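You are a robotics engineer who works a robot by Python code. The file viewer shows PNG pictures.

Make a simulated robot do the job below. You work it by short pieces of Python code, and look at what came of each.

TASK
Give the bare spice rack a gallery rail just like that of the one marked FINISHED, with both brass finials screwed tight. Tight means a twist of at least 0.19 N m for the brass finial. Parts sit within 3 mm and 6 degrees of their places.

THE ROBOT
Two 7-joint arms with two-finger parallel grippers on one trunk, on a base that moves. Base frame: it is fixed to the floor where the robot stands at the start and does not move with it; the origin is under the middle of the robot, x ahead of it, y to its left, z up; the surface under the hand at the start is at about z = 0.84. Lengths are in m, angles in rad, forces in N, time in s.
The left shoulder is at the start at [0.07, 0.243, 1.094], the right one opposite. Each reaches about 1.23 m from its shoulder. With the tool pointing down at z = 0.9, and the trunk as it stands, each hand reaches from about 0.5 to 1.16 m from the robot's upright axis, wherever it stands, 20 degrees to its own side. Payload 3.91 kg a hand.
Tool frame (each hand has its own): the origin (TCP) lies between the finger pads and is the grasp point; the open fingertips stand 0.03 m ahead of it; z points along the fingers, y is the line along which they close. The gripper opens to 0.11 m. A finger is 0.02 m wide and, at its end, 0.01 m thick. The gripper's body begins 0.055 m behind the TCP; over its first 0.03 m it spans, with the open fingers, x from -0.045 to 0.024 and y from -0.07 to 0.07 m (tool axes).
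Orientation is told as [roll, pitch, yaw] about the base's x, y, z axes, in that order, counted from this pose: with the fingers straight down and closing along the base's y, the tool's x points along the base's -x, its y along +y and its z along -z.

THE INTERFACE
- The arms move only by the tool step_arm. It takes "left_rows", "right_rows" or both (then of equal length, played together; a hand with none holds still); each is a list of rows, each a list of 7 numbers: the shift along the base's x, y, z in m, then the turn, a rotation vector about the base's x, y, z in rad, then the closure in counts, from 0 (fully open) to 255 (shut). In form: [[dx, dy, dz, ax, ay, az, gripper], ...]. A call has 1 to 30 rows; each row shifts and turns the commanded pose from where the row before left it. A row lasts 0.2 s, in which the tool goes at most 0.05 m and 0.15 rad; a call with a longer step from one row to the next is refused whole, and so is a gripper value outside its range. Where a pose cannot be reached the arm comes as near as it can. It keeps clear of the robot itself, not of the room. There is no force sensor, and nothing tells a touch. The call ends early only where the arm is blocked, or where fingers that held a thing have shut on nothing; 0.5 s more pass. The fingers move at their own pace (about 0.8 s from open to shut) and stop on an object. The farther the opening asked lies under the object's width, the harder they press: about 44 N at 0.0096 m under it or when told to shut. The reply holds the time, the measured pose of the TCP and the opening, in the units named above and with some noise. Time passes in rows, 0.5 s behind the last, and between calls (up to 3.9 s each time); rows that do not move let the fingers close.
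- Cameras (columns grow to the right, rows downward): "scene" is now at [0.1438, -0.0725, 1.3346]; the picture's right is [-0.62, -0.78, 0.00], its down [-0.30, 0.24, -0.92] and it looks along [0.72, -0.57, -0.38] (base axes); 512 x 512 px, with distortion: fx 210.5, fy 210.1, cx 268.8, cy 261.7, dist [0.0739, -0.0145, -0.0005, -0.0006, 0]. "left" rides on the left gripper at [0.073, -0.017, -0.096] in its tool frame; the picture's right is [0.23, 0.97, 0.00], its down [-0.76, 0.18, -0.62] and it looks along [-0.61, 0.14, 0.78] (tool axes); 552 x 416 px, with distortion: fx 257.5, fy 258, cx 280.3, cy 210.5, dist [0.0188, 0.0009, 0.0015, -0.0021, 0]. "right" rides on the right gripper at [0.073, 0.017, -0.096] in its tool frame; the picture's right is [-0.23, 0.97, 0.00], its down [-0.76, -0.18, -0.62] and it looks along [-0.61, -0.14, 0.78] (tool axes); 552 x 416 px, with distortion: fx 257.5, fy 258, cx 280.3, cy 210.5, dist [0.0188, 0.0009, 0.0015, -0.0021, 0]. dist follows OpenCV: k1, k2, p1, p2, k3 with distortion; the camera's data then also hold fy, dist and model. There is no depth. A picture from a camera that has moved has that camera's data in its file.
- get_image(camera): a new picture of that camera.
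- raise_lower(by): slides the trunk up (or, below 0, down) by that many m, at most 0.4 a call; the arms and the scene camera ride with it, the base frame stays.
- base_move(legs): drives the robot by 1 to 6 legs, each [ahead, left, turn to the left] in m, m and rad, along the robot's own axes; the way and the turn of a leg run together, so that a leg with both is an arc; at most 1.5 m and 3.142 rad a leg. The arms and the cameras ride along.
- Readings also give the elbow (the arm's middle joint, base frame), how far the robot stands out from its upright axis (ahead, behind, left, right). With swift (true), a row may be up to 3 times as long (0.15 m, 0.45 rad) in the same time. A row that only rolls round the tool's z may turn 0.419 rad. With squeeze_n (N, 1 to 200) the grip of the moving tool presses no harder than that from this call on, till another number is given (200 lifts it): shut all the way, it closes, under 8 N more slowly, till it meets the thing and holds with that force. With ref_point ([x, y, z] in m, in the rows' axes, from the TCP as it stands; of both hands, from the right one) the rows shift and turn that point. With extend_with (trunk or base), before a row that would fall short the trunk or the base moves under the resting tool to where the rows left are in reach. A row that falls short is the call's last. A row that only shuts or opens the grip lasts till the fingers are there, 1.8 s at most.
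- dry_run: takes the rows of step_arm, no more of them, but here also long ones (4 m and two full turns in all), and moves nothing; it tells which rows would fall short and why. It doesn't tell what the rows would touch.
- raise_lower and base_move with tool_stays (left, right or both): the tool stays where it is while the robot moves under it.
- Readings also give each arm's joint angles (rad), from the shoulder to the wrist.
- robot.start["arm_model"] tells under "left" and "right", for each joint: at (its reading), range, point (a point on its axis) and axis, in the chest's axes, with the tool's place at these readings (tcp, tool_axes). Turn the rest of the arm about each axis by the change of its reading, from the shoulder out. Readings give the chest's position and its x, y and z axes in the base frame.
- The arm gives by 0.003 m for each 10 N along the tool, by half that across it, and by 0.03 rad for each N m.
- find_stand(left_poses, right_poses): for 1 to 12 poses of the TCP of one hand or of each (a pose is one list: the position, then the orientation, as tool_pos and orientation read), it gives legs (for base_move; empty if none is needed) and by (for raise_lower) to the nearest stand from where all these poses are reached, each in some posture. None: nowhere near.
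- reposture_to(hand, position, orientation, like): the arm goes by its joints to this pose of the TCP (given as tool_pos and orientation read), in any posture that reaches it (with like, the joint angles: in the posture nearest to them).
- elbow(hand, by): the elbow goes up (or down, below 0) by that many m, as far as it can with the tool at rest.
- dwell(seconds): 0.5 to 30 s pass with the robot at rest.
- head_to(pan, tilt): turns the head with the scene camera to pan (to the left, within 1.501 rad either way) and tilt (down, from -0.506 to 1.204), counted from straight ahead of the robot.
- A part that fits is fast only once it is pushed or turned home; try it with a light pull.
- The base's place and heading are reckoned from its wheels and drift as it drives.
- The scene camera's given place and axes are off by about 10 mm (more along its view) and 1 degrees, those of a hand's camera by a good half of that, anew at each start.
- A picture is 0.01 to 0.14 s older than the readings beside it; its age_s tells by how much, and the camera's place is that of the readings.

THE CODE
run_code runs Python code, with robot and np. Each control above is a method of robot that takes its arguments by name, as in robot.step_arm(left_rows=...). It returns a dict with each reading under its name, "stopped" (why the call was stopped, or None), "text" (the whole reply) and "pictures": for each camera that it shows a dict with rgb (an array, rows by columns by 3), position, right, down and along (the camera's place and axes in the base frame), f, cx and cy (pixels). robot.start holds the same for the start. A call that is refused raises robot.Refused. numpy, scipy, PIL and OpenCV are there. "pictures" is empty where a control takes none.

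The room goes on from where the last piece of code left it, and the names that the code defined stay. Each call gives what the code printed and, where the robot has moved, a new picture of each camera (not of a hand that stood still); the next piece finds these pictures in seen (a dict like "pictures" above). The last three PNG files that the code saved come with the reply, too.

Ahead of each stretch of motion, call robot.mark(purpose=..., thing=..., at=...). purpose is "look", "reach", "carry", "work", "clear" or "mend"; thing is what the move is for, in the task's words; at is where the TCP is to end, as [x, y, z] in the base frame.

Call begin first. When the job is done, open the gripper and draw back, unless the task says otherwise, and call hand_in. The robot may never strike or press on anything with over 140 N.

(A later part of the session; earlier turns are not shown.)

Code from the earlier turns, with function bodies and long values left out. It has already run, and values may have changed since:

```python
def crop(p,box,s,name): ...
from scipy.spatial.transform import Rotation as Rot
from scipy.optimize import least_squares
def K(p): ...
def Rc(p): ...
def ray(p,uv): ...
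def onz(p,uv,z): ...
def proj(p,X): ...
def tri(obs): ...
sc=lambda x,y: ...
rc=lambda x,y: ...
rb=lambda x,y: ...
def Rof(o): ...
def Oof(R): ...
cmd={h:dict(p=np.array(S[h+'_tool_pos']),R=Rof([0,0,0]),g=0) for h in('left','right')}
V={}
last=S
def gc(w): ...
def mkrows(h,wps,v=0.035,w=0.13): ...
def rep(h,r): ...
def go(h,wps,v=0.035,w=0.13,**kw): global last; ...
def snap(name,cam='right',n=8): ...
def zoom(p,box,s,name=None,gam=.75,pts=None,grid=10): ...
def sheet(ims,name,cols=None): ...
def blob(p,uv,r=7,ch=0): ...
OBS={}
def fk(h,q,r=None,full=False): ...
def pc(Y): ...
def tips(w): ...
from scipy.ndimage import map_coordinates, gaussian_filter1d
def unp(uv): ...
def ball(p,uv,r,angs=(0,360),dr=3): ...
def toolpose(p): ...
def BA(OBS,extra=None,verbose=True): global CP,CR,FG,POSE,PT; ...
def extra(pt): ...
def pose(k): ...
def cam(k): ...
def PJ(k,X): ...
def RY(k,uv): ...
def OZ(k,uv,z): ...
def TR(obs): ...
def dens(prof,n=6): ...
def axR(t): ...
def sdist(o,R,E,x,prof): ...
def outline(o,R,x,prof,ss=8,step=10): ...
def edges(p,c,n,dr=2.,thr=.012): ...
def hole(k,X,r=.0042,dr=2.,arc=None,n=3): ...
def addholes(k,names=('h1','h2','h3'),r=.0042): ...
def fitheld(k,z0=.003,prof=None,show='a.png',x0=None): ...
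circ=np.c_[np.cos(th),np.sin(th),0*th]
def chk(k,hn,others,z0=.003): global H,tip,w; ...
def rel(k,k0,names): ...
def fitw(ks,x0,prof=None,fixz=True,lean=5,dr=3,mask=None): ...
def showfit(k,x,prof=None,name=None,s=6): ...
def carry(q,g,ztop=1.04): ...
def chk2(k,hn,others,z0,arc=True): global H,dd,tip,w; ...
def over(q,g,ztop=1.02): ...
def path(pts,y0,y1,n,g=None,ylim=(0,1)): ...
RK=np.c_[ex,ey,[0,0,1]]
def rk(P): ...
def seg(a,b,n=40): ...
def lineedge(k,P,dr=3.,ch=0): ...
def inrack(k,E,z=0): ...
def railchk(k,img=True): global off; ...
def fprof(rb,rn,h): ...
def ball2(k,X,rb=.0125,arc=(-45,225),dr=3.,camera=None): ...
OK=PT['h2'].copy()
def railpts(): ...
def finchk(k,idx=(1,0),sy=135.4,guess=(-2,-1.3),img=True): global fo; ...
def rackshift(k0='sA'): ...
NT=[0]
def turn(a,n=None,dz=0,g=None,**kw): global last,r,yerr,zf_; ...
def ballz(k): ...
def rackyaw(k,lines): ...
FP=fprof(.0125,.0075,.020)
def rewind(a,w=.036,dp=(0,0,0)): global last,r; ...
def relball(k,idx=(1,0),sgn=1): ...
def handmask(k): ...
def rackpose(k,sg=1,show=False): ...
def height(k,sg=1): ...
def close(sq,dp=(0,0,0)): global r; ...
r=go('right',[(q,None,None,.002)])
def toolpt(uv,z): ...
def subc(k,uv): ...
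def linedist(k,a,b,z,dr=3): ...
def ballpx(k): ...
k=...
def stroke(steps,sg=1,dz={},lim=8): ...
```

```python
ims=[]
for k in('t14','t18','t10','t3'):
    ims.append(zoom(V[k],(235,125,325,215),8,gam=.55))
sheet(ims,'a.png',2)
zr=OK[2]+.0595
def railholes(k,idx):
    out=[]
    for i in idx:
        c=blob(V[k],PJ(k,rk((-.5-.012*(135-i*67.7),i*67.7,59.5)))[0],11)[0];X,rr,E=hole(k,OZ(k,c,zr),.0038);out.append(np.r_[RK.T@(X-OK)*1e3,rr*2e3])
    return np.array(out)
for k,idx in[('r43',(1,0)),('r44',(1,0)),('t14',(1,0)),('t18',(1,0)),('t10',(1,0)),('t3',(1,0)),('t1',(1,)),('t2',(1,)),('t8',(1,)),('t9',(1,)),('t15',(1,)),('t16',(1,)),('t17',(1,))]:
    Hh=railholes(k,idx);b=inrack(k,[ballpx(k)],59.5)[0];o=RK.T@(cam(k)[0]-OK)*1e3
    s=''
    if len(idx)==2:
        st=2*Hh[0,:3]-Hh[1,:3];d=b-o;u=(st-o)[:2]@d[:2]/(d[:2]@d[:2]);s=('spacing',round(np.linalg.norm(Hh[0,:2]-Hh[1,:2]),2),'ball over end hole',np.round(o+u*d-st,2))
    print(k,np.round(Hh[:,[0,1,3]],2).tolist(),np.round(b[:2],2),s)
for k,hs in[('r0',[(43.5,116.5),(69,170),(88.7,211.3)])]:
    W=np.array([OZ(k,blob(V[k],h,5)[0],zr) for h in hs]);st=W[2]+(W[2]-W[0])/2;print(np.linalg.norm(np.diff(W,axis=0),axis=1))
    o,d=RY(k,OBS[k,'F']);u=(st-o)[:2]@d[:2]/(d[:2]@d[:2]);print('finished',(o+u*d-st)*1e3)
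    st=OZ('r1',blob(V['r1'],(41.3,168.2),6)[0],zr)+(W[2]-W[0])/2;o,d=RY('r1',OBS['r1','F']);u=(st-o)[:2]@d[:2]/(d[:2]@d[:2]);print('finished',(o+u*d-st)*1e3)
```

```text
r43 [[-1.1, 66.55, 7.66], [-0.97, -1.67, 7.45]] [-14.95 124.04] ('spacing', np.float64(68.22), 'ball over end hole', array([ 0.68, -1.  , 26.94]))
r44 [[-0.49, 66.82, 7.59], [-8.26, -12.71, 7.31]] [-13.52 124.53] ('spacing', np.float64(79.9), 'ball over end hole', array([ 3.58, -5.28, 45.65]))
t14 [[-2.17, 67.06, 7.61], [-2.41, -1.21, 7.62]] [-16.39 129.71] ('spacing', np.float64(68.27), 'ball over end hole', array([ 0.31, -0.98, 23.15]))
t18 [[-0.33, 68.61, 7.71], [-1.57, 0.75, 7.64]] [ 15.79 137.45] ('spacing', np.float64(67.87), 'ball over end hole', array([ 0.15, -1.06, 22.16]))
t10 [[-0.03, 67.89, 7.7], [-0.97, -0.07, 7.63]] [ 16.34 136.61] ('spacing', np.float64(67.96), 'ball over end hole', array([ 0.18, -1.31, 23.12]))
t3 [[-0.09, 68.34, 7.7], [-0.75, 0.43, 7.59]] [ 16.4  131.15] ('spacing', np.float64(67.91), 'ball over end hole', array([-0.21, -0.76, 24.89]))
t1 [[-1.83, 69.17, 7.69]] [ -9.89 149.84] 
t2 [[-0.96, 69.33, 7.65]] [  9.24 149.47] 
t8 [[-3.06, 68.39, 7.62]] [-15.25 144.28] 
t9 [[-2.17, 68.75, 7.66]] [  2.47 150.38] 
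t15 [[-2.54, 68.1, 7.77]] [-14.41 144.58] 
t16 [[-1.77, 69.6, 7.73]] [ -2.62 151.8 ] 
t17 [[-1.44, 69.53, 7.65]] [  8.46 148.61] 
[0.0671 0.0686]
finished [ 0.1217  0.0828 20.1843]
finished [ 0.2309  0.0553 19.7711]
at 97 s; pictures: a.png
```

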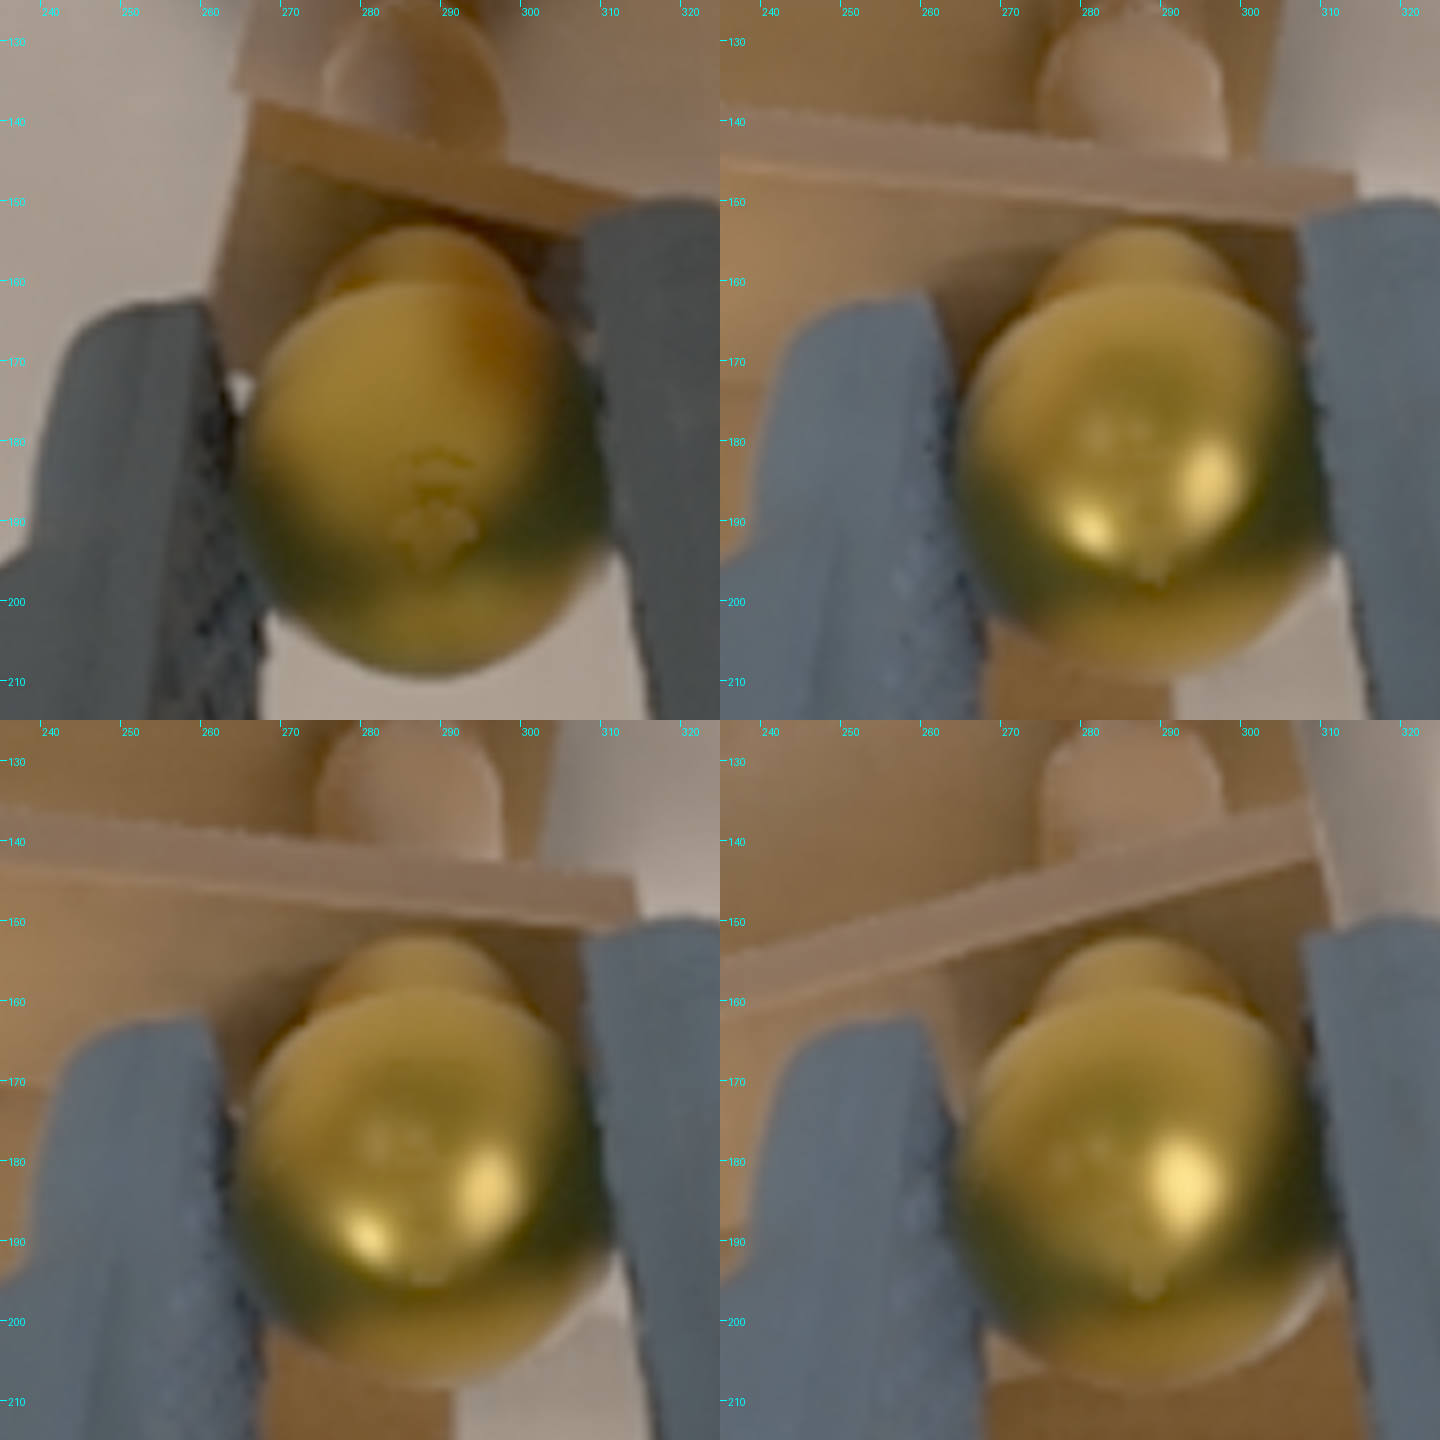

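```python
def over(k,sg=1):
    try:
        Hh=[]
        for i in(sg,0):
            c=blob(V[k],PJ(k,rk((RX0+RS*i*67.7,i*67.7,59.5)))[0],9)[0];X,rr,E=hole(k,OZ(k,c,zr),.0038);Hh.append(np.r_[RK.T@(X-OK)*1e3,rr*2e3])
        Hh=np.array(Hh);b=inrack(k,[ballpx(k)],59.5)[0];o=RK.T@(cam(k)[0]-OK)*1e3
        st=2*Hh[0,:3]-Hh[1,:3];d=b-o;u=(st-o)[:2]@d[:2]/(d[:2]@d[:2])
        print('   ',k,'holes',np.round(Hh[:,[0,1,3]],1).tolist(),'ball over end hole',np.round(o+u*d-st,2),'rack yaw',round((Hh[0,0]-Hh[1,0])/67.7*sg*1e3,1))
    except Exception as e: print('over',e)
RX0,RS=-1.5,.012
ok=stroke([2.0],dz={0:-.0004})
if ok:
    k=rewind(5.6);print(toolpt(ballpx(k),.0185)*1e3)
    close(10)
    ok=stroke([2.0,1.6],dz={1:-.0005});over('t%d'%NT[0])
```

```text
t 98.5 stop None pos [ 0.6874 -0.3685  0.9557] ori [-0.004, 0.002, -2.121] w 0.024 | err mm [-1.8  1.3  2.8] mrad [ 3.8  2.4 -1. ] q [-0.517, 2.564, 0.178, 2.009, 2.288, -0.824, 2.641]
    t19 finial base [  0.1 134.3  58.3] yaw lag -0.3 scene [(0.8, 0.2, 0.99), (0.4, 0.0, 0.99), (0.2, 0.0, 0.99)]
     ball [288.3863 185.9677] height 62.2
t 102.2 stop None pos [ 0.6867 -0.3681  0.956 ] ori [0.001, -0.002, -2.793] w 0.0361 | err mm [-2.5  1.7  3.1] mrad [-1.6  1.5 10.2] q [-0.869, 2.11, 0.82, 2.011, 1.82, -1.318, -2.67]
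t20 ["right joints allow a turn about the tool's z of: [5.934, -0.349]"]
[-1.2291  1.1745 18.5   ]
t 103.5 stop None pos [ 0.6878 -0.3686  0.9563] ori [-0.003, -0.001, -2.804] w 0.0244 | err mm [-1.4  1.2  3.4] mrad [ 2.5  1.9 -0.8] q [-0.869, 2.11, 0.819, 2.011, 1.824, -1.319, -2.665]
t 105.0 stop None pos [ 0.6868 -0.369   0.9569] ori [0.001, -0.002, 1.479] w 0.0244 | err mm [-2.4  0.8  4. ] mrad [ 2.1  0.8 -1. ] q [-0.759, 2.171, 0.663, 2.012, 1.881, -1.225, -0.689]
    t21 finial base [ -0.3 134.3  58.7] yaw lag -1.0 scene [(0.2, 0.6, 0.99), (-0.2, 0.4, 0.99), (0.2, 0.0, 1.0)]
     ball [287.8206 185.4088] height 62.0
t 106.3 stop None pos [ 0.6874 -0.3668  0.9545] ori [0.003, 0.004, -0.12] w 0.0244 | err mm [-1.8  3.   2.1] mrad [ 3.5  3.6 -0. ] q [-0.653, 2.276, 0.49, 2.009, 1.981, -1.105, 0.855]
    t22 finial base [  0.1 136.   57.2] yaw lag -0.1 scene [(0.2, 0.6, 0.99), (-0.2, 0.0, 0.99), (0.2, -0.2, 0.99)]
     ball [286.6995 185.9432] height 61.1
    t22 holes [[-0.4, 69.5, 7.7], [-2.0, 2.0, 7.6]] ball over end hole [ 0.17 -1.29 21.48] rack yaw 23.0
at 106 s; pictures: scene
```

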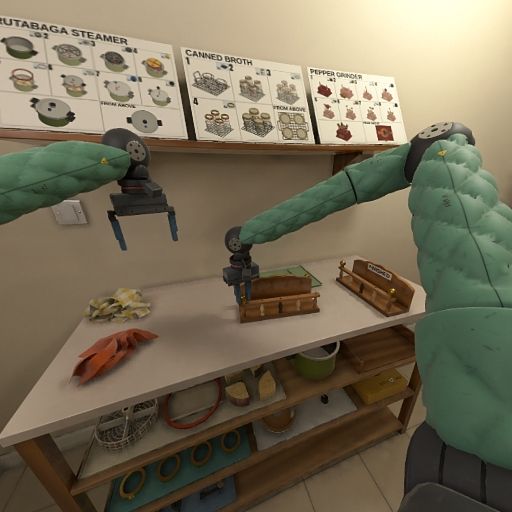

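```python
RX0,RS=-2,.02
ok=stroke([1.2,.8])
if ok:
    k=rewind(5.6);P=toolpt(ballpx(k),.0185);print(P*1e3)
    close(10)
    ok=stroke([1.2,1.2,1.2],dz={1:-.0005});over('t%d'%NT[0])
```

```text
t 107.4 stop None pos [ 0.6877 -0.3672  0.9542] ori [-0.001, 0.006, -1.319] w 0.0244 | err mm [-1.5  2.6  1.8] mrad [5.6 2.5 1. ] q [-0.567, 2.41, 0.321, 2.011, 2.112, -0.96, 1.969]
    t23 finial base [ -0.1 135.5  57.2] yaw lag 1.7 scene [(0.8, 0.2, 0.99), (0.2, 0.0, 0.99), (0.4, -0.2, 0.99)]
     ball [288.0194 186.0893] height 61.2
t 108.5 stop None pos [ 0.6869 -0.367   0.9541] ori [0.0, 0.001, -2.12] w 0.0244 | err mm [-2.3  2.8  1.7] mrad [ 0.9 -0.5  0. ] q [-0.522, 2.543, 0.197, 2.014, 2.253, -0.84, 2.672]
    t24 finial base [ -0.9 135.4  56.5] yaw lag -0.4 scene [(0.8, 0.2, 0.99), (0.4, 0.0, 0.99), (0.4, -0.2, 0.99)]
     ball [288.4468 185.9932] height 60.4
t 112.1 stop None pos [ 0.6866 -0.3665  0.9547] ori [-0.004, 0.002, -2.801] w 0.0362 | err mm [-2.6  3.3  2.3] mrad [ 4.4 -0.6  2.2] q [-0.883, 2.105, 0.834, 2.012, 1.815, -1.319, -2.663]
t25 ["right joints allow a turn about the tool's z of: [5.934, -0.349]"]
[-2.1301  1.1393 18.5   ]
t 113.3 stop None pos [ 0.6865 -0.3668  0.9551] ori [-0.002, 0.003, -2.801] w 0.024 | err mm [-2.7  3.   2.7] mrad [ 2.9 -2.2  2.2] q [-0.881, 2.103, 0.833, 2.014, 1.813, -1.318, -2.662]
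t 114.5 stop None pos [ 0.6864 -0.367   0.9549] ori [-0.001, 0.004, 2.279] w 0.024 | err mm [-2.8  2.8  2.5] mrad [-2.4 -3.4 -1. ] q [-0.815, 2.138, 0.742, 2.014, 1.845, -1.272, -1.47]
    t26 finial base [ -1.  135.3  57.1] yaw lag -0.1 scene [(0.2, 0.6, 0.99), (-0.2, 0.4, 0.99), (0.2, -0.2, 0.99)]
     ball [288.3372 186.8578] height 61.8
t 115.8 stop None pos [ 0.6862 -0.3674  0.9528] ori [0.001, -0.001, 1.077] w 0.024 | err mm [-3.   2.4  0.9] mrad [ 1.4  0.4 -3. ] q [-0.742, 2.185, 0.634, 2.014, 1.892, -1.204, -0.293]
    t27 finial base [ -1.7 134.8  55.8] yaw lag -2.6 scene [(0.2, 0.8, 0.99), (-0.4, 0.6, 0.99), (0.2, 0.0, 0.99)]
     ball [287.9613 186.7268] height 60.4
t 116.9 stop None pos [ 0.6876 -0.3683  0.9549] ori [0.003, -0.003, -0.119] w 0.0244 | err mm [-1.6  1.5  3. ] mrad [ 2.6 -3.3  1. ] q [-0.661, 2.265, 0.503, 2.011, 1.965, -1.11, 0.862]
    t28 finial base [  0.2 135.2  57.3] yaw lag 0.6 scene [(0.4, 0.8, 0.98), (-0.2, 0.0, 0.98), (0.2, 0.0, 0.99)]
     ball [286.4493 182.6691] height 58.0
    t28 holes [[1.5, 69.0, 7.7], [-1.1, 0.9, 7.7]] ball over end hole [ 0.25 -1.92 13.89] rack yaw 37.3
at 117 s; pictures: scene
```

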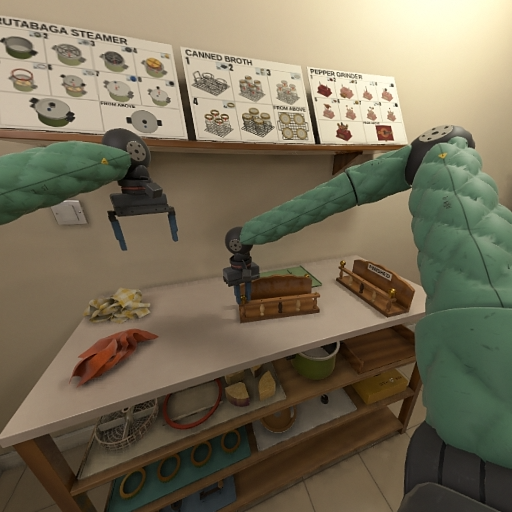

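```python
def ballpx(k):
    a=V[k]['f32'];y=(a[...,0]+a[...,1])/2-a[...,2];y=y/(a.sum(2)+20);th=np.radians(np.arange(20,200,4));best=None
    lg=np.log(a+8)
    def score(c):
        d=unp([c])[0];e1=np.cross([0,1,0],d);e1/=np.linalg.norm(e1);e2=np.cross(d,e1);v=[]
        for al in(.0935-.003,.0935+.003):
            p=pc(np.cos(al)*d+np.sin(al)*(np.outer(np.cos(th),e1)+np.outer(np.sin(th),e2)));v.append(map_coordinates(lg[...,2],[p[:,1],p[:,0]],order=1))
        return np.clip(v[1]-v[0],-.2,.5).mean()
    G=[(u,v) for u in np.arange(282,294,1.) for v in np.arange(176,196,1.)];c=max(G,key=score)
    t,R=pose(k);c2,al,E=ball2(k,t+R@toolpt(c,.018),dr=1.5,arc=(20,200));D=unp(E)
    return least_squares(lambda x:(np.arccos(D@unp([x])[0])-.0935)*257,c2,loss='cauchy',f_scale=.3,diff_step=1e-4).x
for k in('t10','t18','t22','t28'): print(ballpx(k));over(k)
sheet([zoom(V[k],(235,125,325,215),8,gam=.55) for k in('t22','t28')],'a.png',2)
```

```text
[286.6328 184.2898]
    t10 holes [[-0.0, 67.9, 7.7], [-1.0, -0.1, 7.6]] ball over end hole [ 0.18 -1.32 23.15] rack yaw 13.8
[287.4944 185.5851]
    t18 holes [[-0.3, 68.6, 7.7], [-1.6, 0.8, 7.6]] ball over end hole [ 0.14 -0.99 22.03] rack yaw 18.4
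[286.9549 185.8564]
    t22 holes [[-0.4, 69.5, 7.7], [-2.0, 2.0, 7.6]] ball over end hole [ 0.16 -1.16 21.41] rack yaw 23.0
[288.061  189.5435]
    t28 holes [[1.5, 69.0, 7.7], [-1.1, 0.9, 7.7]] ball over end hole [ 0.16 -1.15 20.58] rack yaw 37.3
at 117 s; pictures: a.png
```

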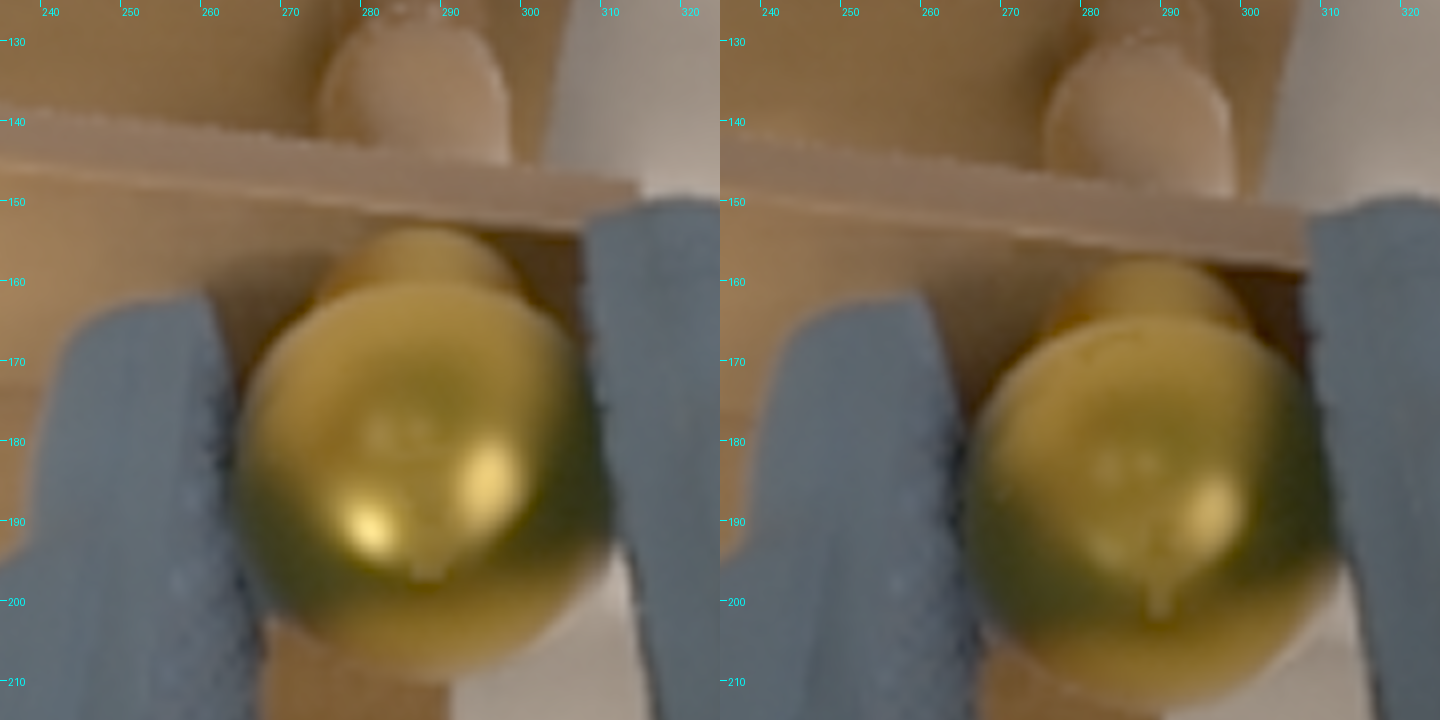

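```python
RX0,RS=-1,.037
r=go('right',[(None,None,255)],squeeze_n=30)
snap('u0');over('u0')
turn(.07,n=2);k='t%d'%NT[0];RX0,RS=-3,.05;over(k)
zoom(V[k],(0,60,340,230),3.5,'a.png',grid=20)
```

```text
t 117.5 stop None pos [ 0.6872 -0.3688  0.9544] ori [0.003, -0.001, -0.119] w 0.0238 | err mm [-2.   1.   2.5] mrad [ 2.9 -1.4  1. ] q [-0.66, 2.264, 0.503, 2.011, 1.965, -1.11, 0.86]
    u0 holes [[1.3, 68.6, 7.6], [-1.1, 0.8, 7.7]] ball over end hole [ 0.11 -0.76 19.49] rack yaw 36.2
t 118.9 stop None pos [ 0.6873 -0.3688  0.9546] ori [0.002, 0.005, -0.189] w 0.0238 | err mm [-1.9  1.   2.7] mrad [2.9 4.5 1. ] q [-0.656, 2.271, 0.494, 2.009, 1.974, -1.107, 0.925]
    t29 finial base [ -0.2 134.5  57.1] yaw lag 1.6 scene [(0.6, 0.6, 0.98), (-0.2, 0.0, 0.98), (0.2, 0.0, 0.99)]
    t29 holes [[1.3, 68.2, 7.6], [-1.4, 0.2, 7.7]] ball over end hole [ 0.1  -1.43 20.98] rack yaw 39.9
at 119 s; pictures: scene, right, a.png
```

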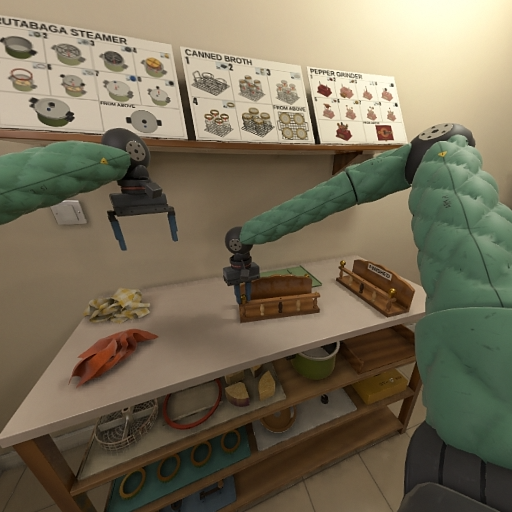

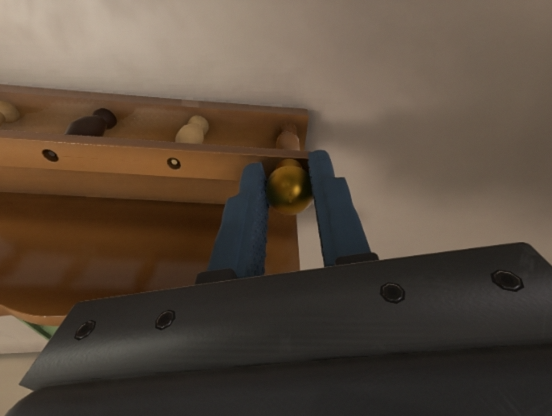

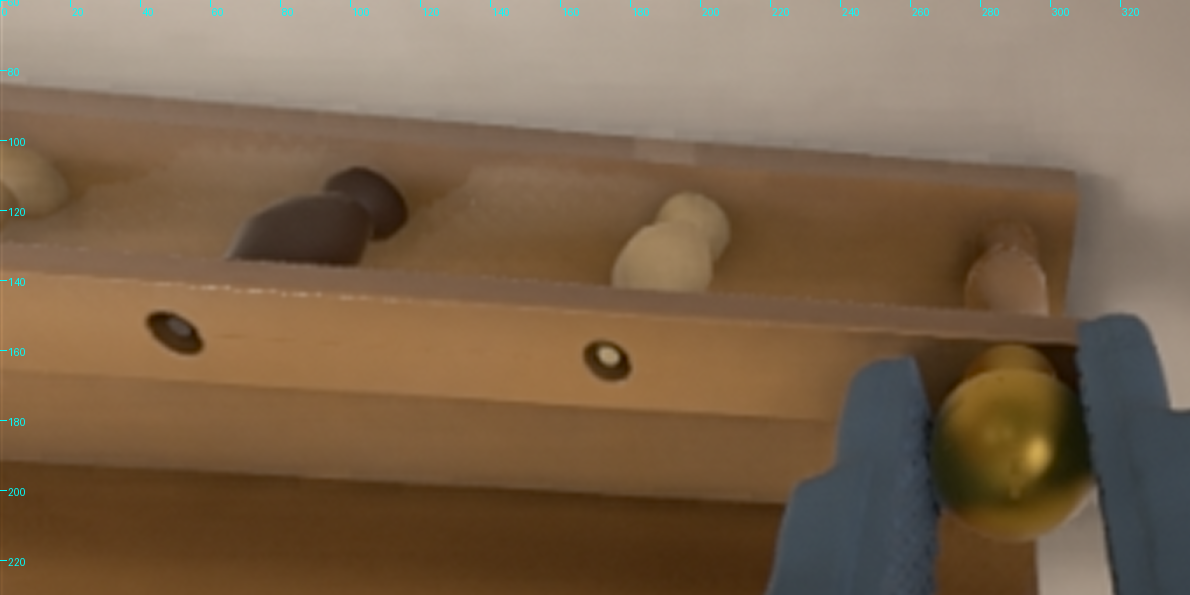

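```python
def rackline(k,sg=1):
    # pose of the rack's long edges: returns x at y=0 and slope
    out=[]
    for x0,z in[(-13.1,0),(75,0),(-9,59.5)]:
        ys=np.linspace(sg*140,-sg*60,70);P=rk(np.c_[x0+RX0+RS*ys,ys,z+0*ys]);o,R=cam(k);ok=((P-o)@R)[:,2]>.04;c=PJ(k,P);m=handmask(k)
        ok&=(c[:,0]>8)&(c[:,0]<544)&(c[:,1]>8)&(c[:,1]<400);ok[ok]=m[c[ok,1].astype(int),c[ok,0].astype(int)]==0
        if ok.sum()<12: out.append(None);continue
        W=inrack(k,lineedge(k,P[ok],3),z);s=least_squares(lambda a:a[0]*W[:,1]+a[1]-W[:,0],[RS,x0+RX0],loss='cauchy',f_scale=.2,x_scale=[.01,1])
        out.append((round(s.x[0]*1e3,1),round(s.x[1]-x0,1),round(float(np.mean(abs(s.fun)<.3)),2),int(ok.sum())))
    return [o and tuple(map(float,o)) for o in out]
def twist(a,ecc,**kw):
    global yerr
    c=cmd['right'];piv=c['p']+c['R']@ecc;Q=Rot.from_rotvec([0,0,-a]).as_matrix()@c['R']
    r=go('right',[(piv-Q@ecc,Q,None)],w=.1,**kw);NT[0]+=1;k='t%d'%NT[0];snap(k,n=4);t,R=pose(k)
    yerr=Rot.from_matrix(R@Q.T).as_rotvec()[2]*1e3;print('   ',k,'lag',round(yerr,1),rackline(k,SG),rackshift());return k
SG=1;RX0,RS=-1.4,.039
print(rackline('t29'))
ecc=np.array([-.003,0,0])
k=twist(.15,ecc);over(k)
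```

```text
[(41.0, -1.7, 0.59, 69.0), (40.8, -1.5, 0.93, 43.0), (37.2, -1.4, 0.88, 48.0)]
t 119.7 stop None pos [ 0.6873 -0.3674  0.9547] ori [0.0, 0.0, -0.332] w 0.0238 | err mm [-2.   1.9  2.8] mrad [0. 0. 8.] q [-0.644, 2.286, 0.473, 2.012, 1.983, -1.089, 1.066]
    t30 lag 9.0 [(45.1, -1.8, 0.61, 70.0), (45.5, -1.6, 0.92, 38.0), (40.8, -1.4, 0.94, 50.0)] [(0.6, 0.8, 0.98), (-0.2, 0.0, 0.98), (0.4, 0.0, 0.99)]
    t30 holes [[1.6, 68.7, 7.6], [-1.4, 0.9, 7.6]] ball over end hole [-0.06 -0.89 19.66] rack yaw 43.5
at 120 s; pictures: scene, right
```

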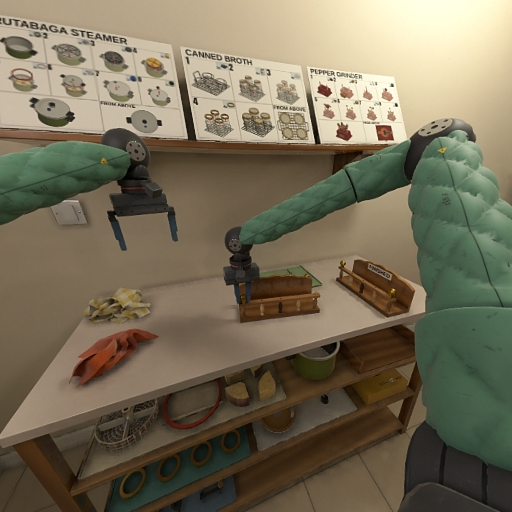

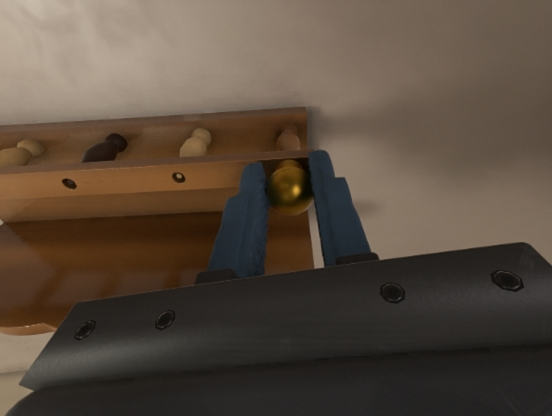

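```python
RX0,RS=-1.7,.046
k=twist(.12,ecc);over(k);print(ballpx(k))
```

```text
t 120.5 stop None pos [ 0.6879 -0.3669  0.9553] ori [0.002, 0.006, -0.454] w 0.0238 | err mm [-1.5  2.1  3.4] mrad [4.4 4.5 6. ] q [-0.639, 2.295, 0.466, 2.011, 1.997, -1.084, 1.18]
    t31 lag 7.8 [(47.2, -0.7, 0.57, 70.0), (48.0, -0.3, 0.94, 32.0), (43.8, -0.4, 1.0, 52.0)] [(0.6, 0.6, 0.98), (-0.4, -0.2, 0.98), (0.4, -0.2, 0.99)]
    t31 holes [[2.8, 69.0, 7.7], [-0.4, 0.9, 7.6]] ball over end hole [-0.1  -0.52 21.06] rack yaw 46.8
[290.1173 192.5388]
at 120 s; pictures: scene, right
```

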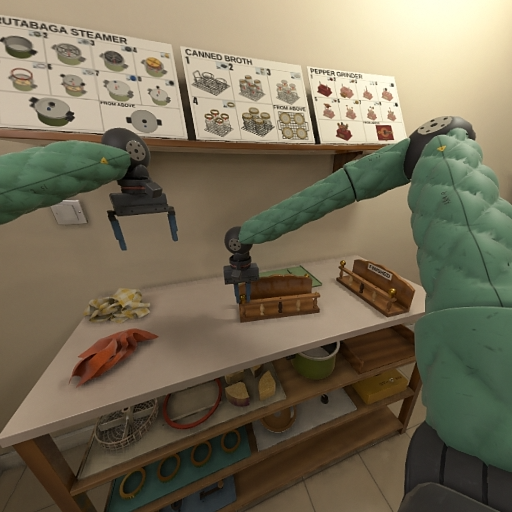

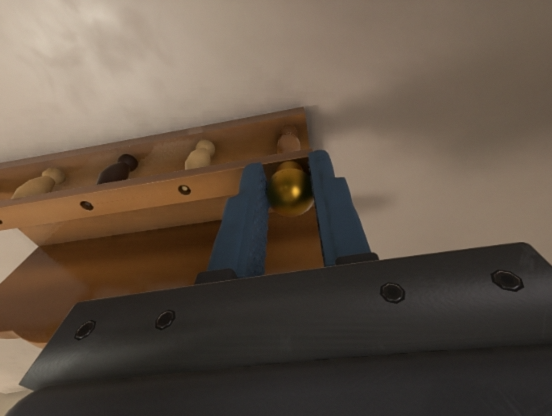

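```python
print([np.round(ballpx(k),1) for k in('t27','t28','u0','t29','t30','t31')])
t,R=pose('t31');B=toolpt(ballpx('t31'),t[2]-OK[2]-.0797);print(B*1e3,RK.T@(t-OK)*1e3)
d=R@B;d[2]=0
r=go('right',[(None,None,gc(.033)),(cmd['right']['p']+d,None,None)]);snap('u1');print(toolpt(ballpx('u1'),.0196)*1e3,rackline('u1'))
r=go('right',[(None,None,255)],squeeze_n=200);snap('u2');print(ballpx('u2'),rackline('u2'))
RX0,RS=-.6,.047
k=twist(.1,np.zeros(3));over(k);print(ballpx(k))
```

```text
[array([288. , 186.7]), array([288.1, 189.5]), array([288.8, 188.4]), array([287.6, 190.6]), array([289. , 189.7]), array([290.1, 192.5])]
[-6.6261 -0.0077 19.5074] [ -0.0274 136.473   99.2074]
t 122.3 stop None pos [ 0.694  -0.3709  0.9536] ori [0.0, -0.001, -0.462] w 0.0329 | err mm [-1.3  0.9  1.7] mrad [-0.4 -0.9 -2. ] q [-0.644, 2.299, 0.464, 1.995, 1.993, -1.082, 1.18]
[ 0.0331  0.2321 19.6   ] [(24.2, -1.6, 0.23, 70.0), (48.9, -0.2, 0.97, 30.0), (44.6, -0.2, 0.87, 60.0)]
t 122.8 stop None pos [ 0.6936 -0.3704  0.9539] ori [0.0, 0.0, -0.462] w 0.0234 | err mm [-1.7  1.4  2. ] mrad [ 0.  0. -2.] q [-0.644, 2.299, 0.466, 1.997, 1.995, -1.082, 1.18]
[287.2341 182.5522] [(47.4, -0.4, 0.66, 70.0), (47.8, -0.3, 0.91, 34.0), (43.8, -0.3, 0.85, 60.0)]
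t 123.4 stop None pos [ 0.6939 -0.3707  0.9538] ori [0.0, 0.004, -0.552] w 0.0234 | err mm [-1.4  1.1  1.9] mrad [2.1 3.4 8. ] q [-0.639, 2.306, 0.454, 1.993, 2.007, -1.073, 1.264]
    t32 lag 8.2 [(47.6, -0.9, 0.76, 70.0), (47.6, -0.8, 1.0, 28.0), (43.7, -0.6, 0.89, 64.0)] [(0.6, 0.8, 0.98), (-0.2, -0.2, 0.98), (0.2, -0.2, 0.99)]
    t32 holes [[2.4, 68.5, 7.6], [-0.8, 0.7, 7.5]] ball over end hole [-0.16 -0.53 21.55] rack yaw 47.5
[287.4489 182.4027]
at 123 s; pictures: scene, right
```

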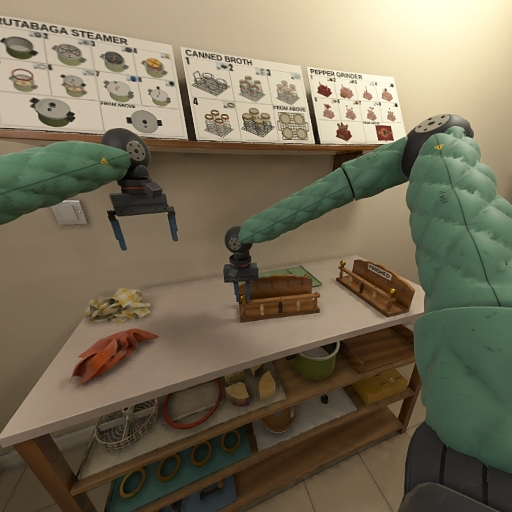

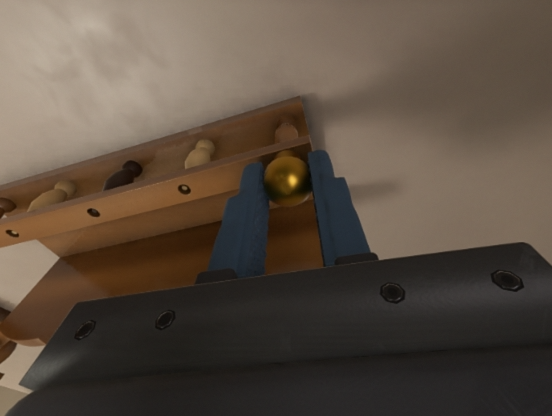

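```python
k=twist(.1,np.zeros(3));over(k);print(ballpx(k))
```

```text
t 123.8 stop None pos [ 0.6937 -0.3707  0.9538] ori [0.001, 0.001, -0.646] w 0.0239 | err mm [-1.6  1.1  1.9] mrad [ 1.4  0.2 14. ] q [-0.632, 2.316, 0.44, 1.995, 2.018, -1.063, 1.351]
    t33 lag 13.9 [(50.4, -0.1, 0.73, 70.0), (49.8, 0.1, 0.95, 22.0), (46.5, 0.0, 0.92, 61.0)] [(0.6, 0.6, 0.98), (-0.4, -0.2, 0.98), (0.2, -0.2, 0.99)]
    t33 holes [[3.3, 68.5, 7.7], [-0.1, 0.8, 7.5]] ball over end hole [-0.29 -0.69 21.28] rack yaw 50.8
[287.0725 182.6862]
at 124 s; pictures: scene, right
```

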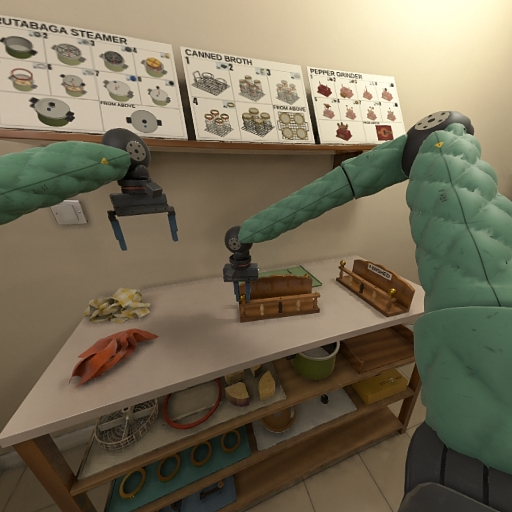

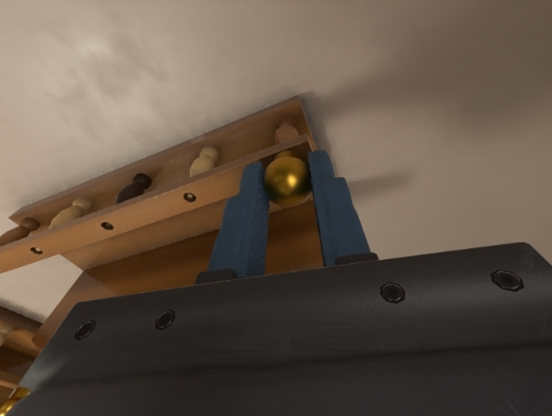

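```python
robot.mark(purpose='clear',thing='brass finial',at=[0.694,-0.371,1.0])
q=cmd['right']['p'].copy();y0=Oof(cmd['right']['R'])[2]
r=go('right',[(None,None,gc(.044)),(q+[0,0,.016],[0,0,y0+.1],None),(q+[0,0,.05],[0,0,y0+.245],None,.04)],w=.149)
snap('r50')
robot.mark(purpose='reach',thing='second brass finial',at=[0.7448,-0.7585,0.89])
q=cmd['right']['p'].copy();g=np.r_[PT['f1'][:2]+[.0025,-.0015],.888];y0=Oof(cmd['right']['R'])[2]
wps=path([q,q+[.002,-.018,.02],[.705,-.45,1.03],[.722,-.58,1.02],[.74,-.715,.975],g+[0,0,.03]],y0,y0+13*.147,13)+[(g+[0,0,.01],None,None,.025),(g,None,None,.005)]
r=go('right',wps,w=.149)
snap('r51');t,R=pose('r51');B=toolpt(ballpx('r51'),t[2]-PT['f1'][2]);print(B*1e3,t+R@B,PT['f1'])
showfit('r51',np.r_[t+R@B,0,0],FP,'a.png',8)
RX0,RS=0,.049;k='r50';print(rackline(k))
for i in(1,0,-1):
    c=blob(V[k],PJ(k,rk((RX0+RS*i*67.7,i*67.7+.7,59.5)))[0],8)[0];X,rr,E=hole(k,OZ(k,c,zr),.0038);print(RK.T@(X-OK)*1e3,rr*2e3)
zoom(V[k],(0,40,360,240),4,'b.png',grid=20,pts=PJ(k,rk([(-6.6,-135,70),(-6.6,-135,59.5)])))
```

```text
t 125.5 stop None pos [ 0.6963 -0.3733  1.0032] ori [0.003, 0.0, -0.415] w 0.0434 | err mm [ 1.  -1.5  1.3] mrad [ 2.7 -1.2  0. ] q [-0.59, 2.288, 0.494, 1.976, 2.044, -1.161, 1.105]
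t 129.6 stop None pos [ 0.7456 -0.7584  0.8895] ori [0.003, 0.001, 1.497] w 0.0434 | err mm [-1.7  1.6  1.5] mrad [-0.8  3.1  1. ] q [-0.836, 1.944, 0.545, 1.417, 1.871, -1.29, -1.45]
[ 0.9549  0.5936 19.1392] [ 0.7451 -0.7595  0.8699] [ 0.7448 -0.7585  0.8699]
[(50.0, -0.5, 0.59, 70.0), (46.6, -0.0, 0.94, 32.0), (45.0, -0.1, 0.77, 70.0)]
[ 3.0595 68.3054 59.5   ] 7.428411043353958
[-0.1807  0.4909 59.5   ] 7.453428763069971
[ -3.4201 -67.1791  59.5   ] 7.552418653114165
at 130 s; pictures: scene, right, a.png, b.png
```

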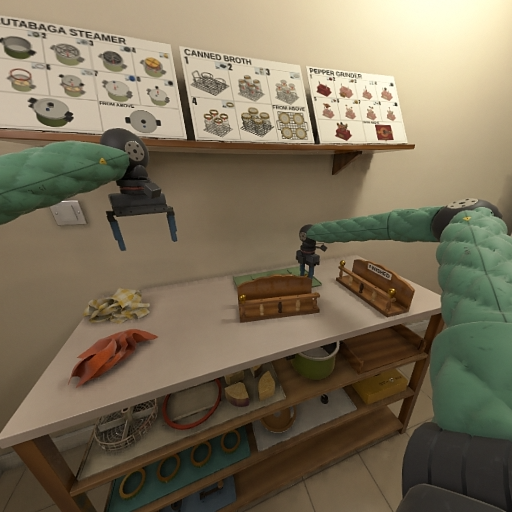

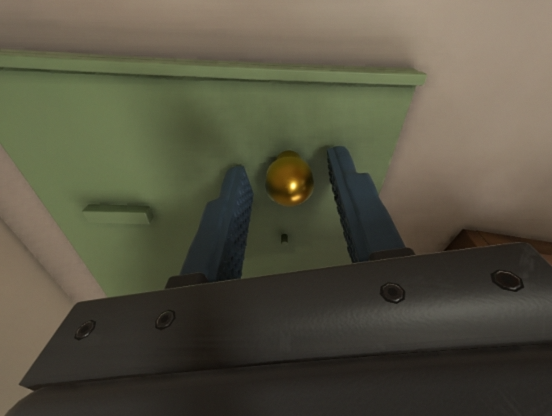

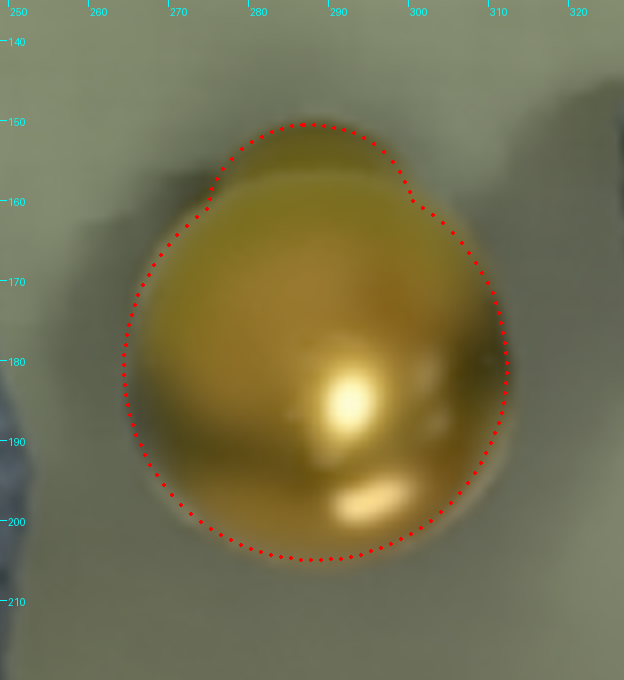

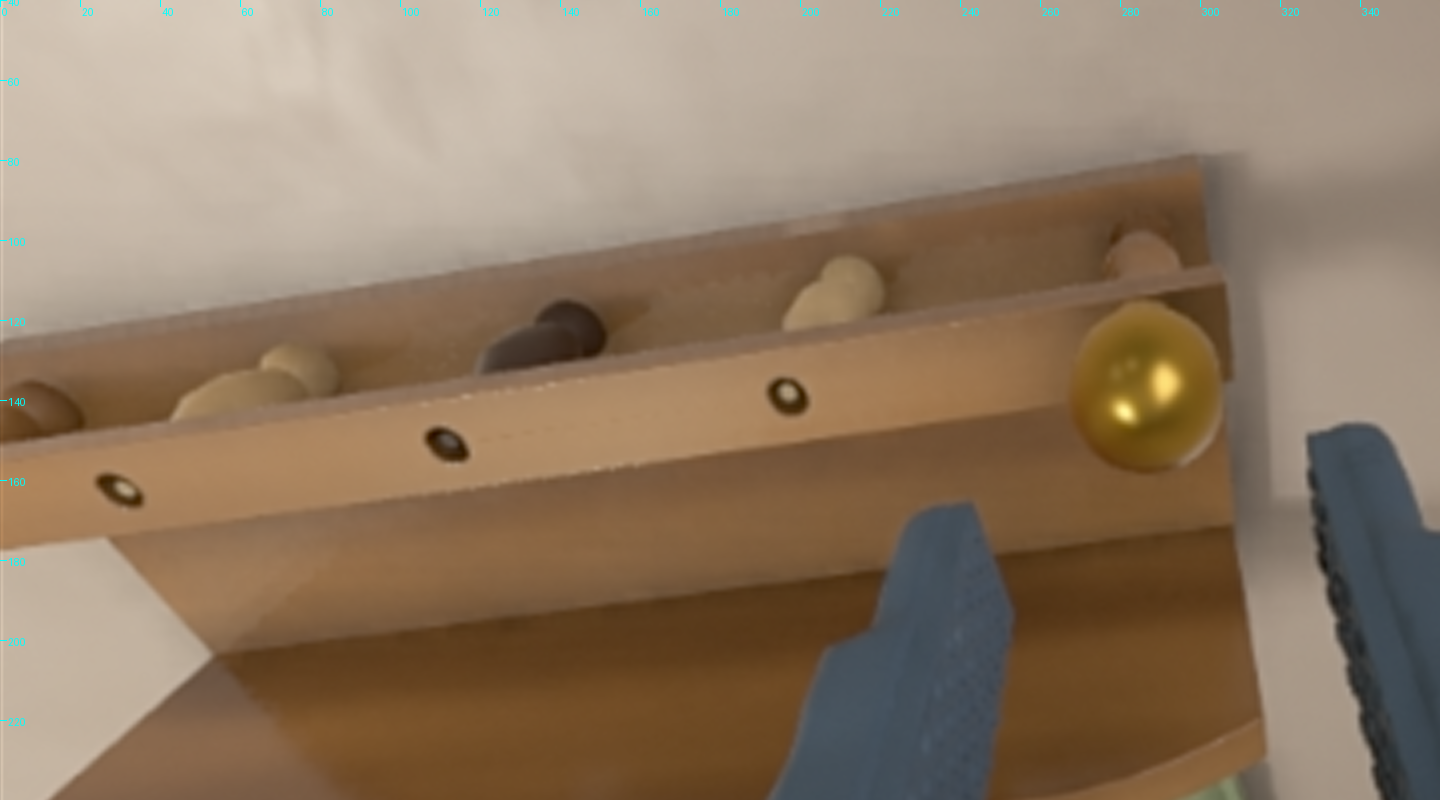

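```python
print(PJ('r51',PT['f2']-[0,0,.02]));zoom(V['r51'],(265,220,305,255),14,'b.png',gam=.55)
OK0,RK0=OK.copy(),RK.copy()
OK=rk((-.2,-.3,0))[0];RK=Rot.from_rotvec([0,0,-.0485]).as_matrix()@RK;RX0,RS,SG=0,0,-1
SR=rk((0,-135.3,70))[0];print(SR)
d=R@B;d[2]=0
r=go('right',[(cmd['right']['p']+d,None,gc(.036)),(None,None,255)],squeeze_n=22)
snap('r52');t,R=pose('r52');BT=toolpt(ballpx('r52'),t[2]-PT['f1'][2]);print('ball in tool',BT*1e3)
assert .022<r['right_width']<.027
robot.mark(purpose='carry',thing='second brass finial',at=[float(SR[0]),float(SR[1]),0.96])
q=cmd['right']['p'].copy();g=np.r_[SR[:2]+[.0012,-.002],.975];a=q+[0,0,.02];y0=Oof(cmd['right']['R'])[2]
wps=[(a,None,None,.01)]+path([a,a+[-.004,.003,.04],[.71,-.728,.995],[.65,-.68,1.015],[.59,-.63,1.012],g+[0,0,.012]],y0,y0+12*.148,12)+[(g,None,None,.006)]
print(robot.dry_run(right_rows=mkrows('right',wps,w=.149)[0])['text'])
r=go('right',wps,w=.149);print([l for l in r['text'].split('\n') if 'allow' in l])
snap('r53')
zoom(V['r53'],(250,115,330,215),10,'a.png',pts=np.r_[PJ('r53',SR+.002*circ),PJ('r53',SR-[0,0,.0105]+.0038*circ)])
```

```text
[[284.8602 237.2853]]
[ 0.566  -0.6101  0.9257]
t 130.9 stop None pos [ 0.7453 -0.7594  0.8909] ori [0.002, -0.001, 1.497] w 0.024 | err mm [-1.3  1.5  2.9] mrad [1.1 1.9 1. ] q [-0.833, 1.941, 0.545, 1.417, 1.869, -1.292, -1.452]
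ball in tool [ 0.2564 -0.2532 20.5609]
every row is in reach
t 134.5 stop None pos [ 0.5647 -0.6095  0.9777] ori [-0.001, 0.001, -3.014] w 0.024 | err mm [-2.5  2.6  2.7] mrad [ 1.1 -0.9 -2.8] q [-0.41, 1.529, 0.602, 2.037, 1.616, -1.754, -2.822]
["right joints allow a turn about the tool's z of: [5.76, -0.175]"]
at 134 s; pictures: scene, right, b.png, a.png
```

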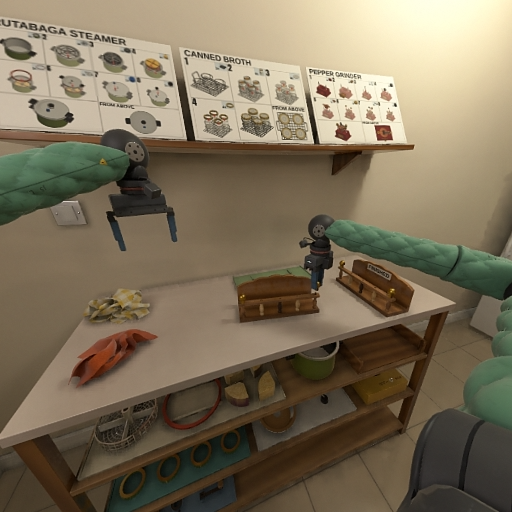

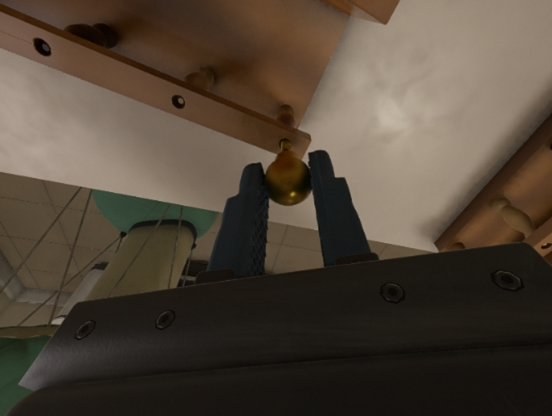

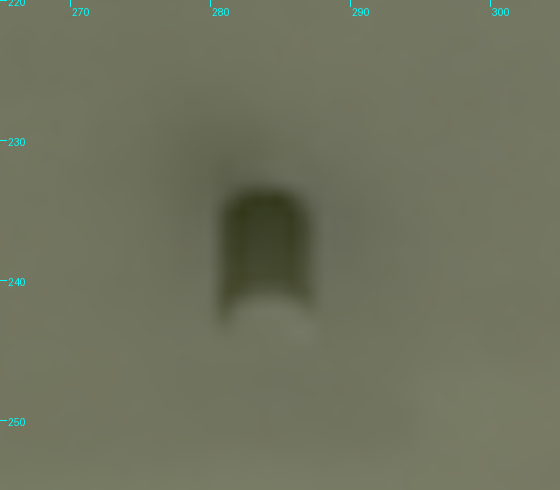

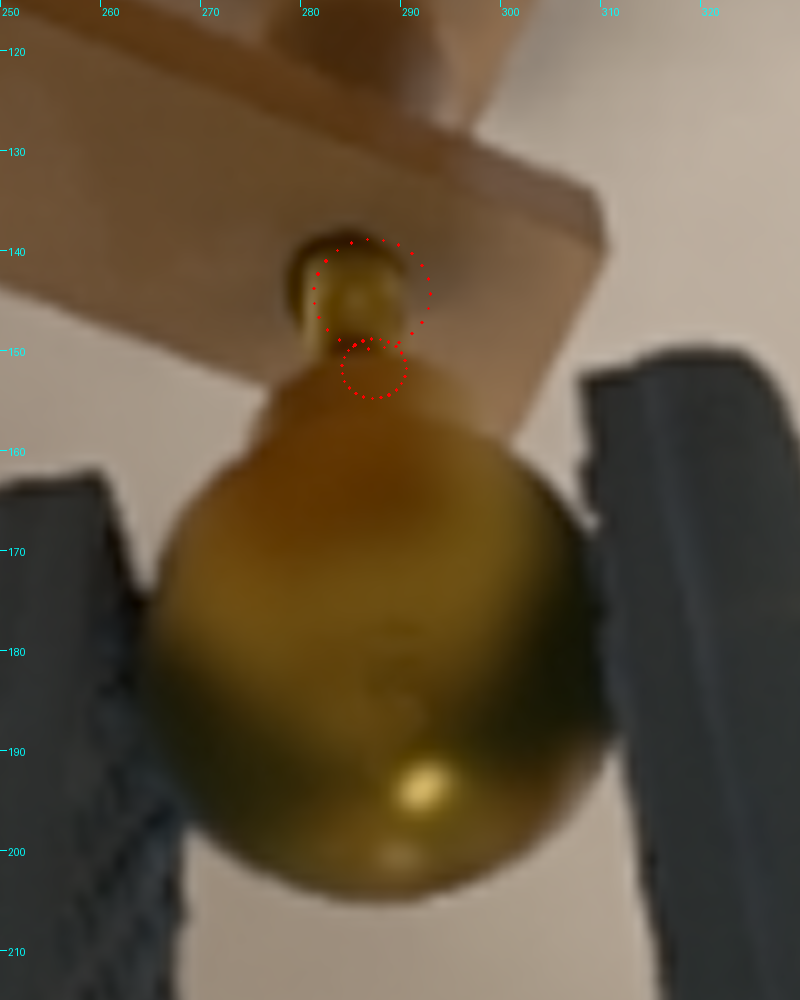

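```python
k='r53';t,R=pose(k);print(last['right_elbow'])
def holes2(k):
    out=[]
    for i in(-1,0):
        c=blob(V[k],PJ(k,rk((RX0+RS*i*67.7,i*67.7+1.,59.5)))[0],12)[0];X,rr,E=hole(k,OZ(k,c,zr),.0038);out.append(RK.T@(X-OK)*1e3);print('hole',i,out[-1],round(rr*2e3,2))
    return np.array(out)
Hh=holes2(k);X,rr,E=hole(k,OZ(k,(284.5,143.5),zr),.0038,dr=1.2,arc=(8-95,8+95));eh=RK.T@(X-OK)*1e3;print('end hole',eh,rr*2e3,2*Hh[0]-Hh[1])
stud=inrack(k,[(285.3,143.6)],59.5)[0];f=RK.T@(t+R@(BT+[0,0,.020])-OK)*1e3;print('stud',stud,'finial base',f,rackline(k,-1))
so=stud-Hh[0]
d=(stud-f)*1e-3;d[2]=0
assert np.linalg.norm(d)<.004
q=cmd['right']['p']+RK@d;dz=(f[2]-70.3)*1e-3
r=go('right',[(q+[0,0,-dz+.004],None,None,.005),(q+[0,0,-dz],None,None,.002)])
def fin2(k):
    snap(k);t,R=pose(k);Hh=holes2(k);f=RK.T@(t+R@(BT+[0,0,.020])-OK)*1e3;d=Hh[0]+so-f;print('finial base',f,'to stud',d[:2],ballpx(k));zoom(V[k],(250,115,330,215),8,'a.png',gam=.6);return f,np.r_[d[:2],0]*1e-3
f,d=fin2('r54')
```

```text
[0.0978, -0.7842, 1.0797]
hole -1 [ -0.235  -65.8937  59.5   ] 7.65
hole 0 [-0.2613  1.7002 59.5   ] 7.76
end hole [  -0.3174 -133.6483   59.5   ] 8.257646350139153 [  -0.2087 -133.4876   59.5   ]
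stud [   0.0888 -133.9105   59.5   ] finial base [  -1.523  -135.3042   80.9684] [(-0.4, -0.2, 1.0, 69.0), None, (-0.6, -0.1, 1.0, 50.0)]
t 135.8 stop None pos [ 0.5662 -0.6108  0.9671] ori [-0.001, 0.001, -3.014] w 0.024 | err mm [-3.1  0.8  2.8] mrad [ 1.1 -0.9 -2.8] q [-0.417, 1.531, 0.588, 2.033, 1.607, -1.735, -2.826]
hole -1 [ -0.4024 -65.9283  59.5   ] 7.66
hole 0 [-0.5419  1.5358 59.5   ] 7.81
finial base [   0.688  -134.8539   70.6653] to stud [-0.7666  0.9088] [287.9533 181.1732]
at 136 s; pictures: scene, right, a.png
```

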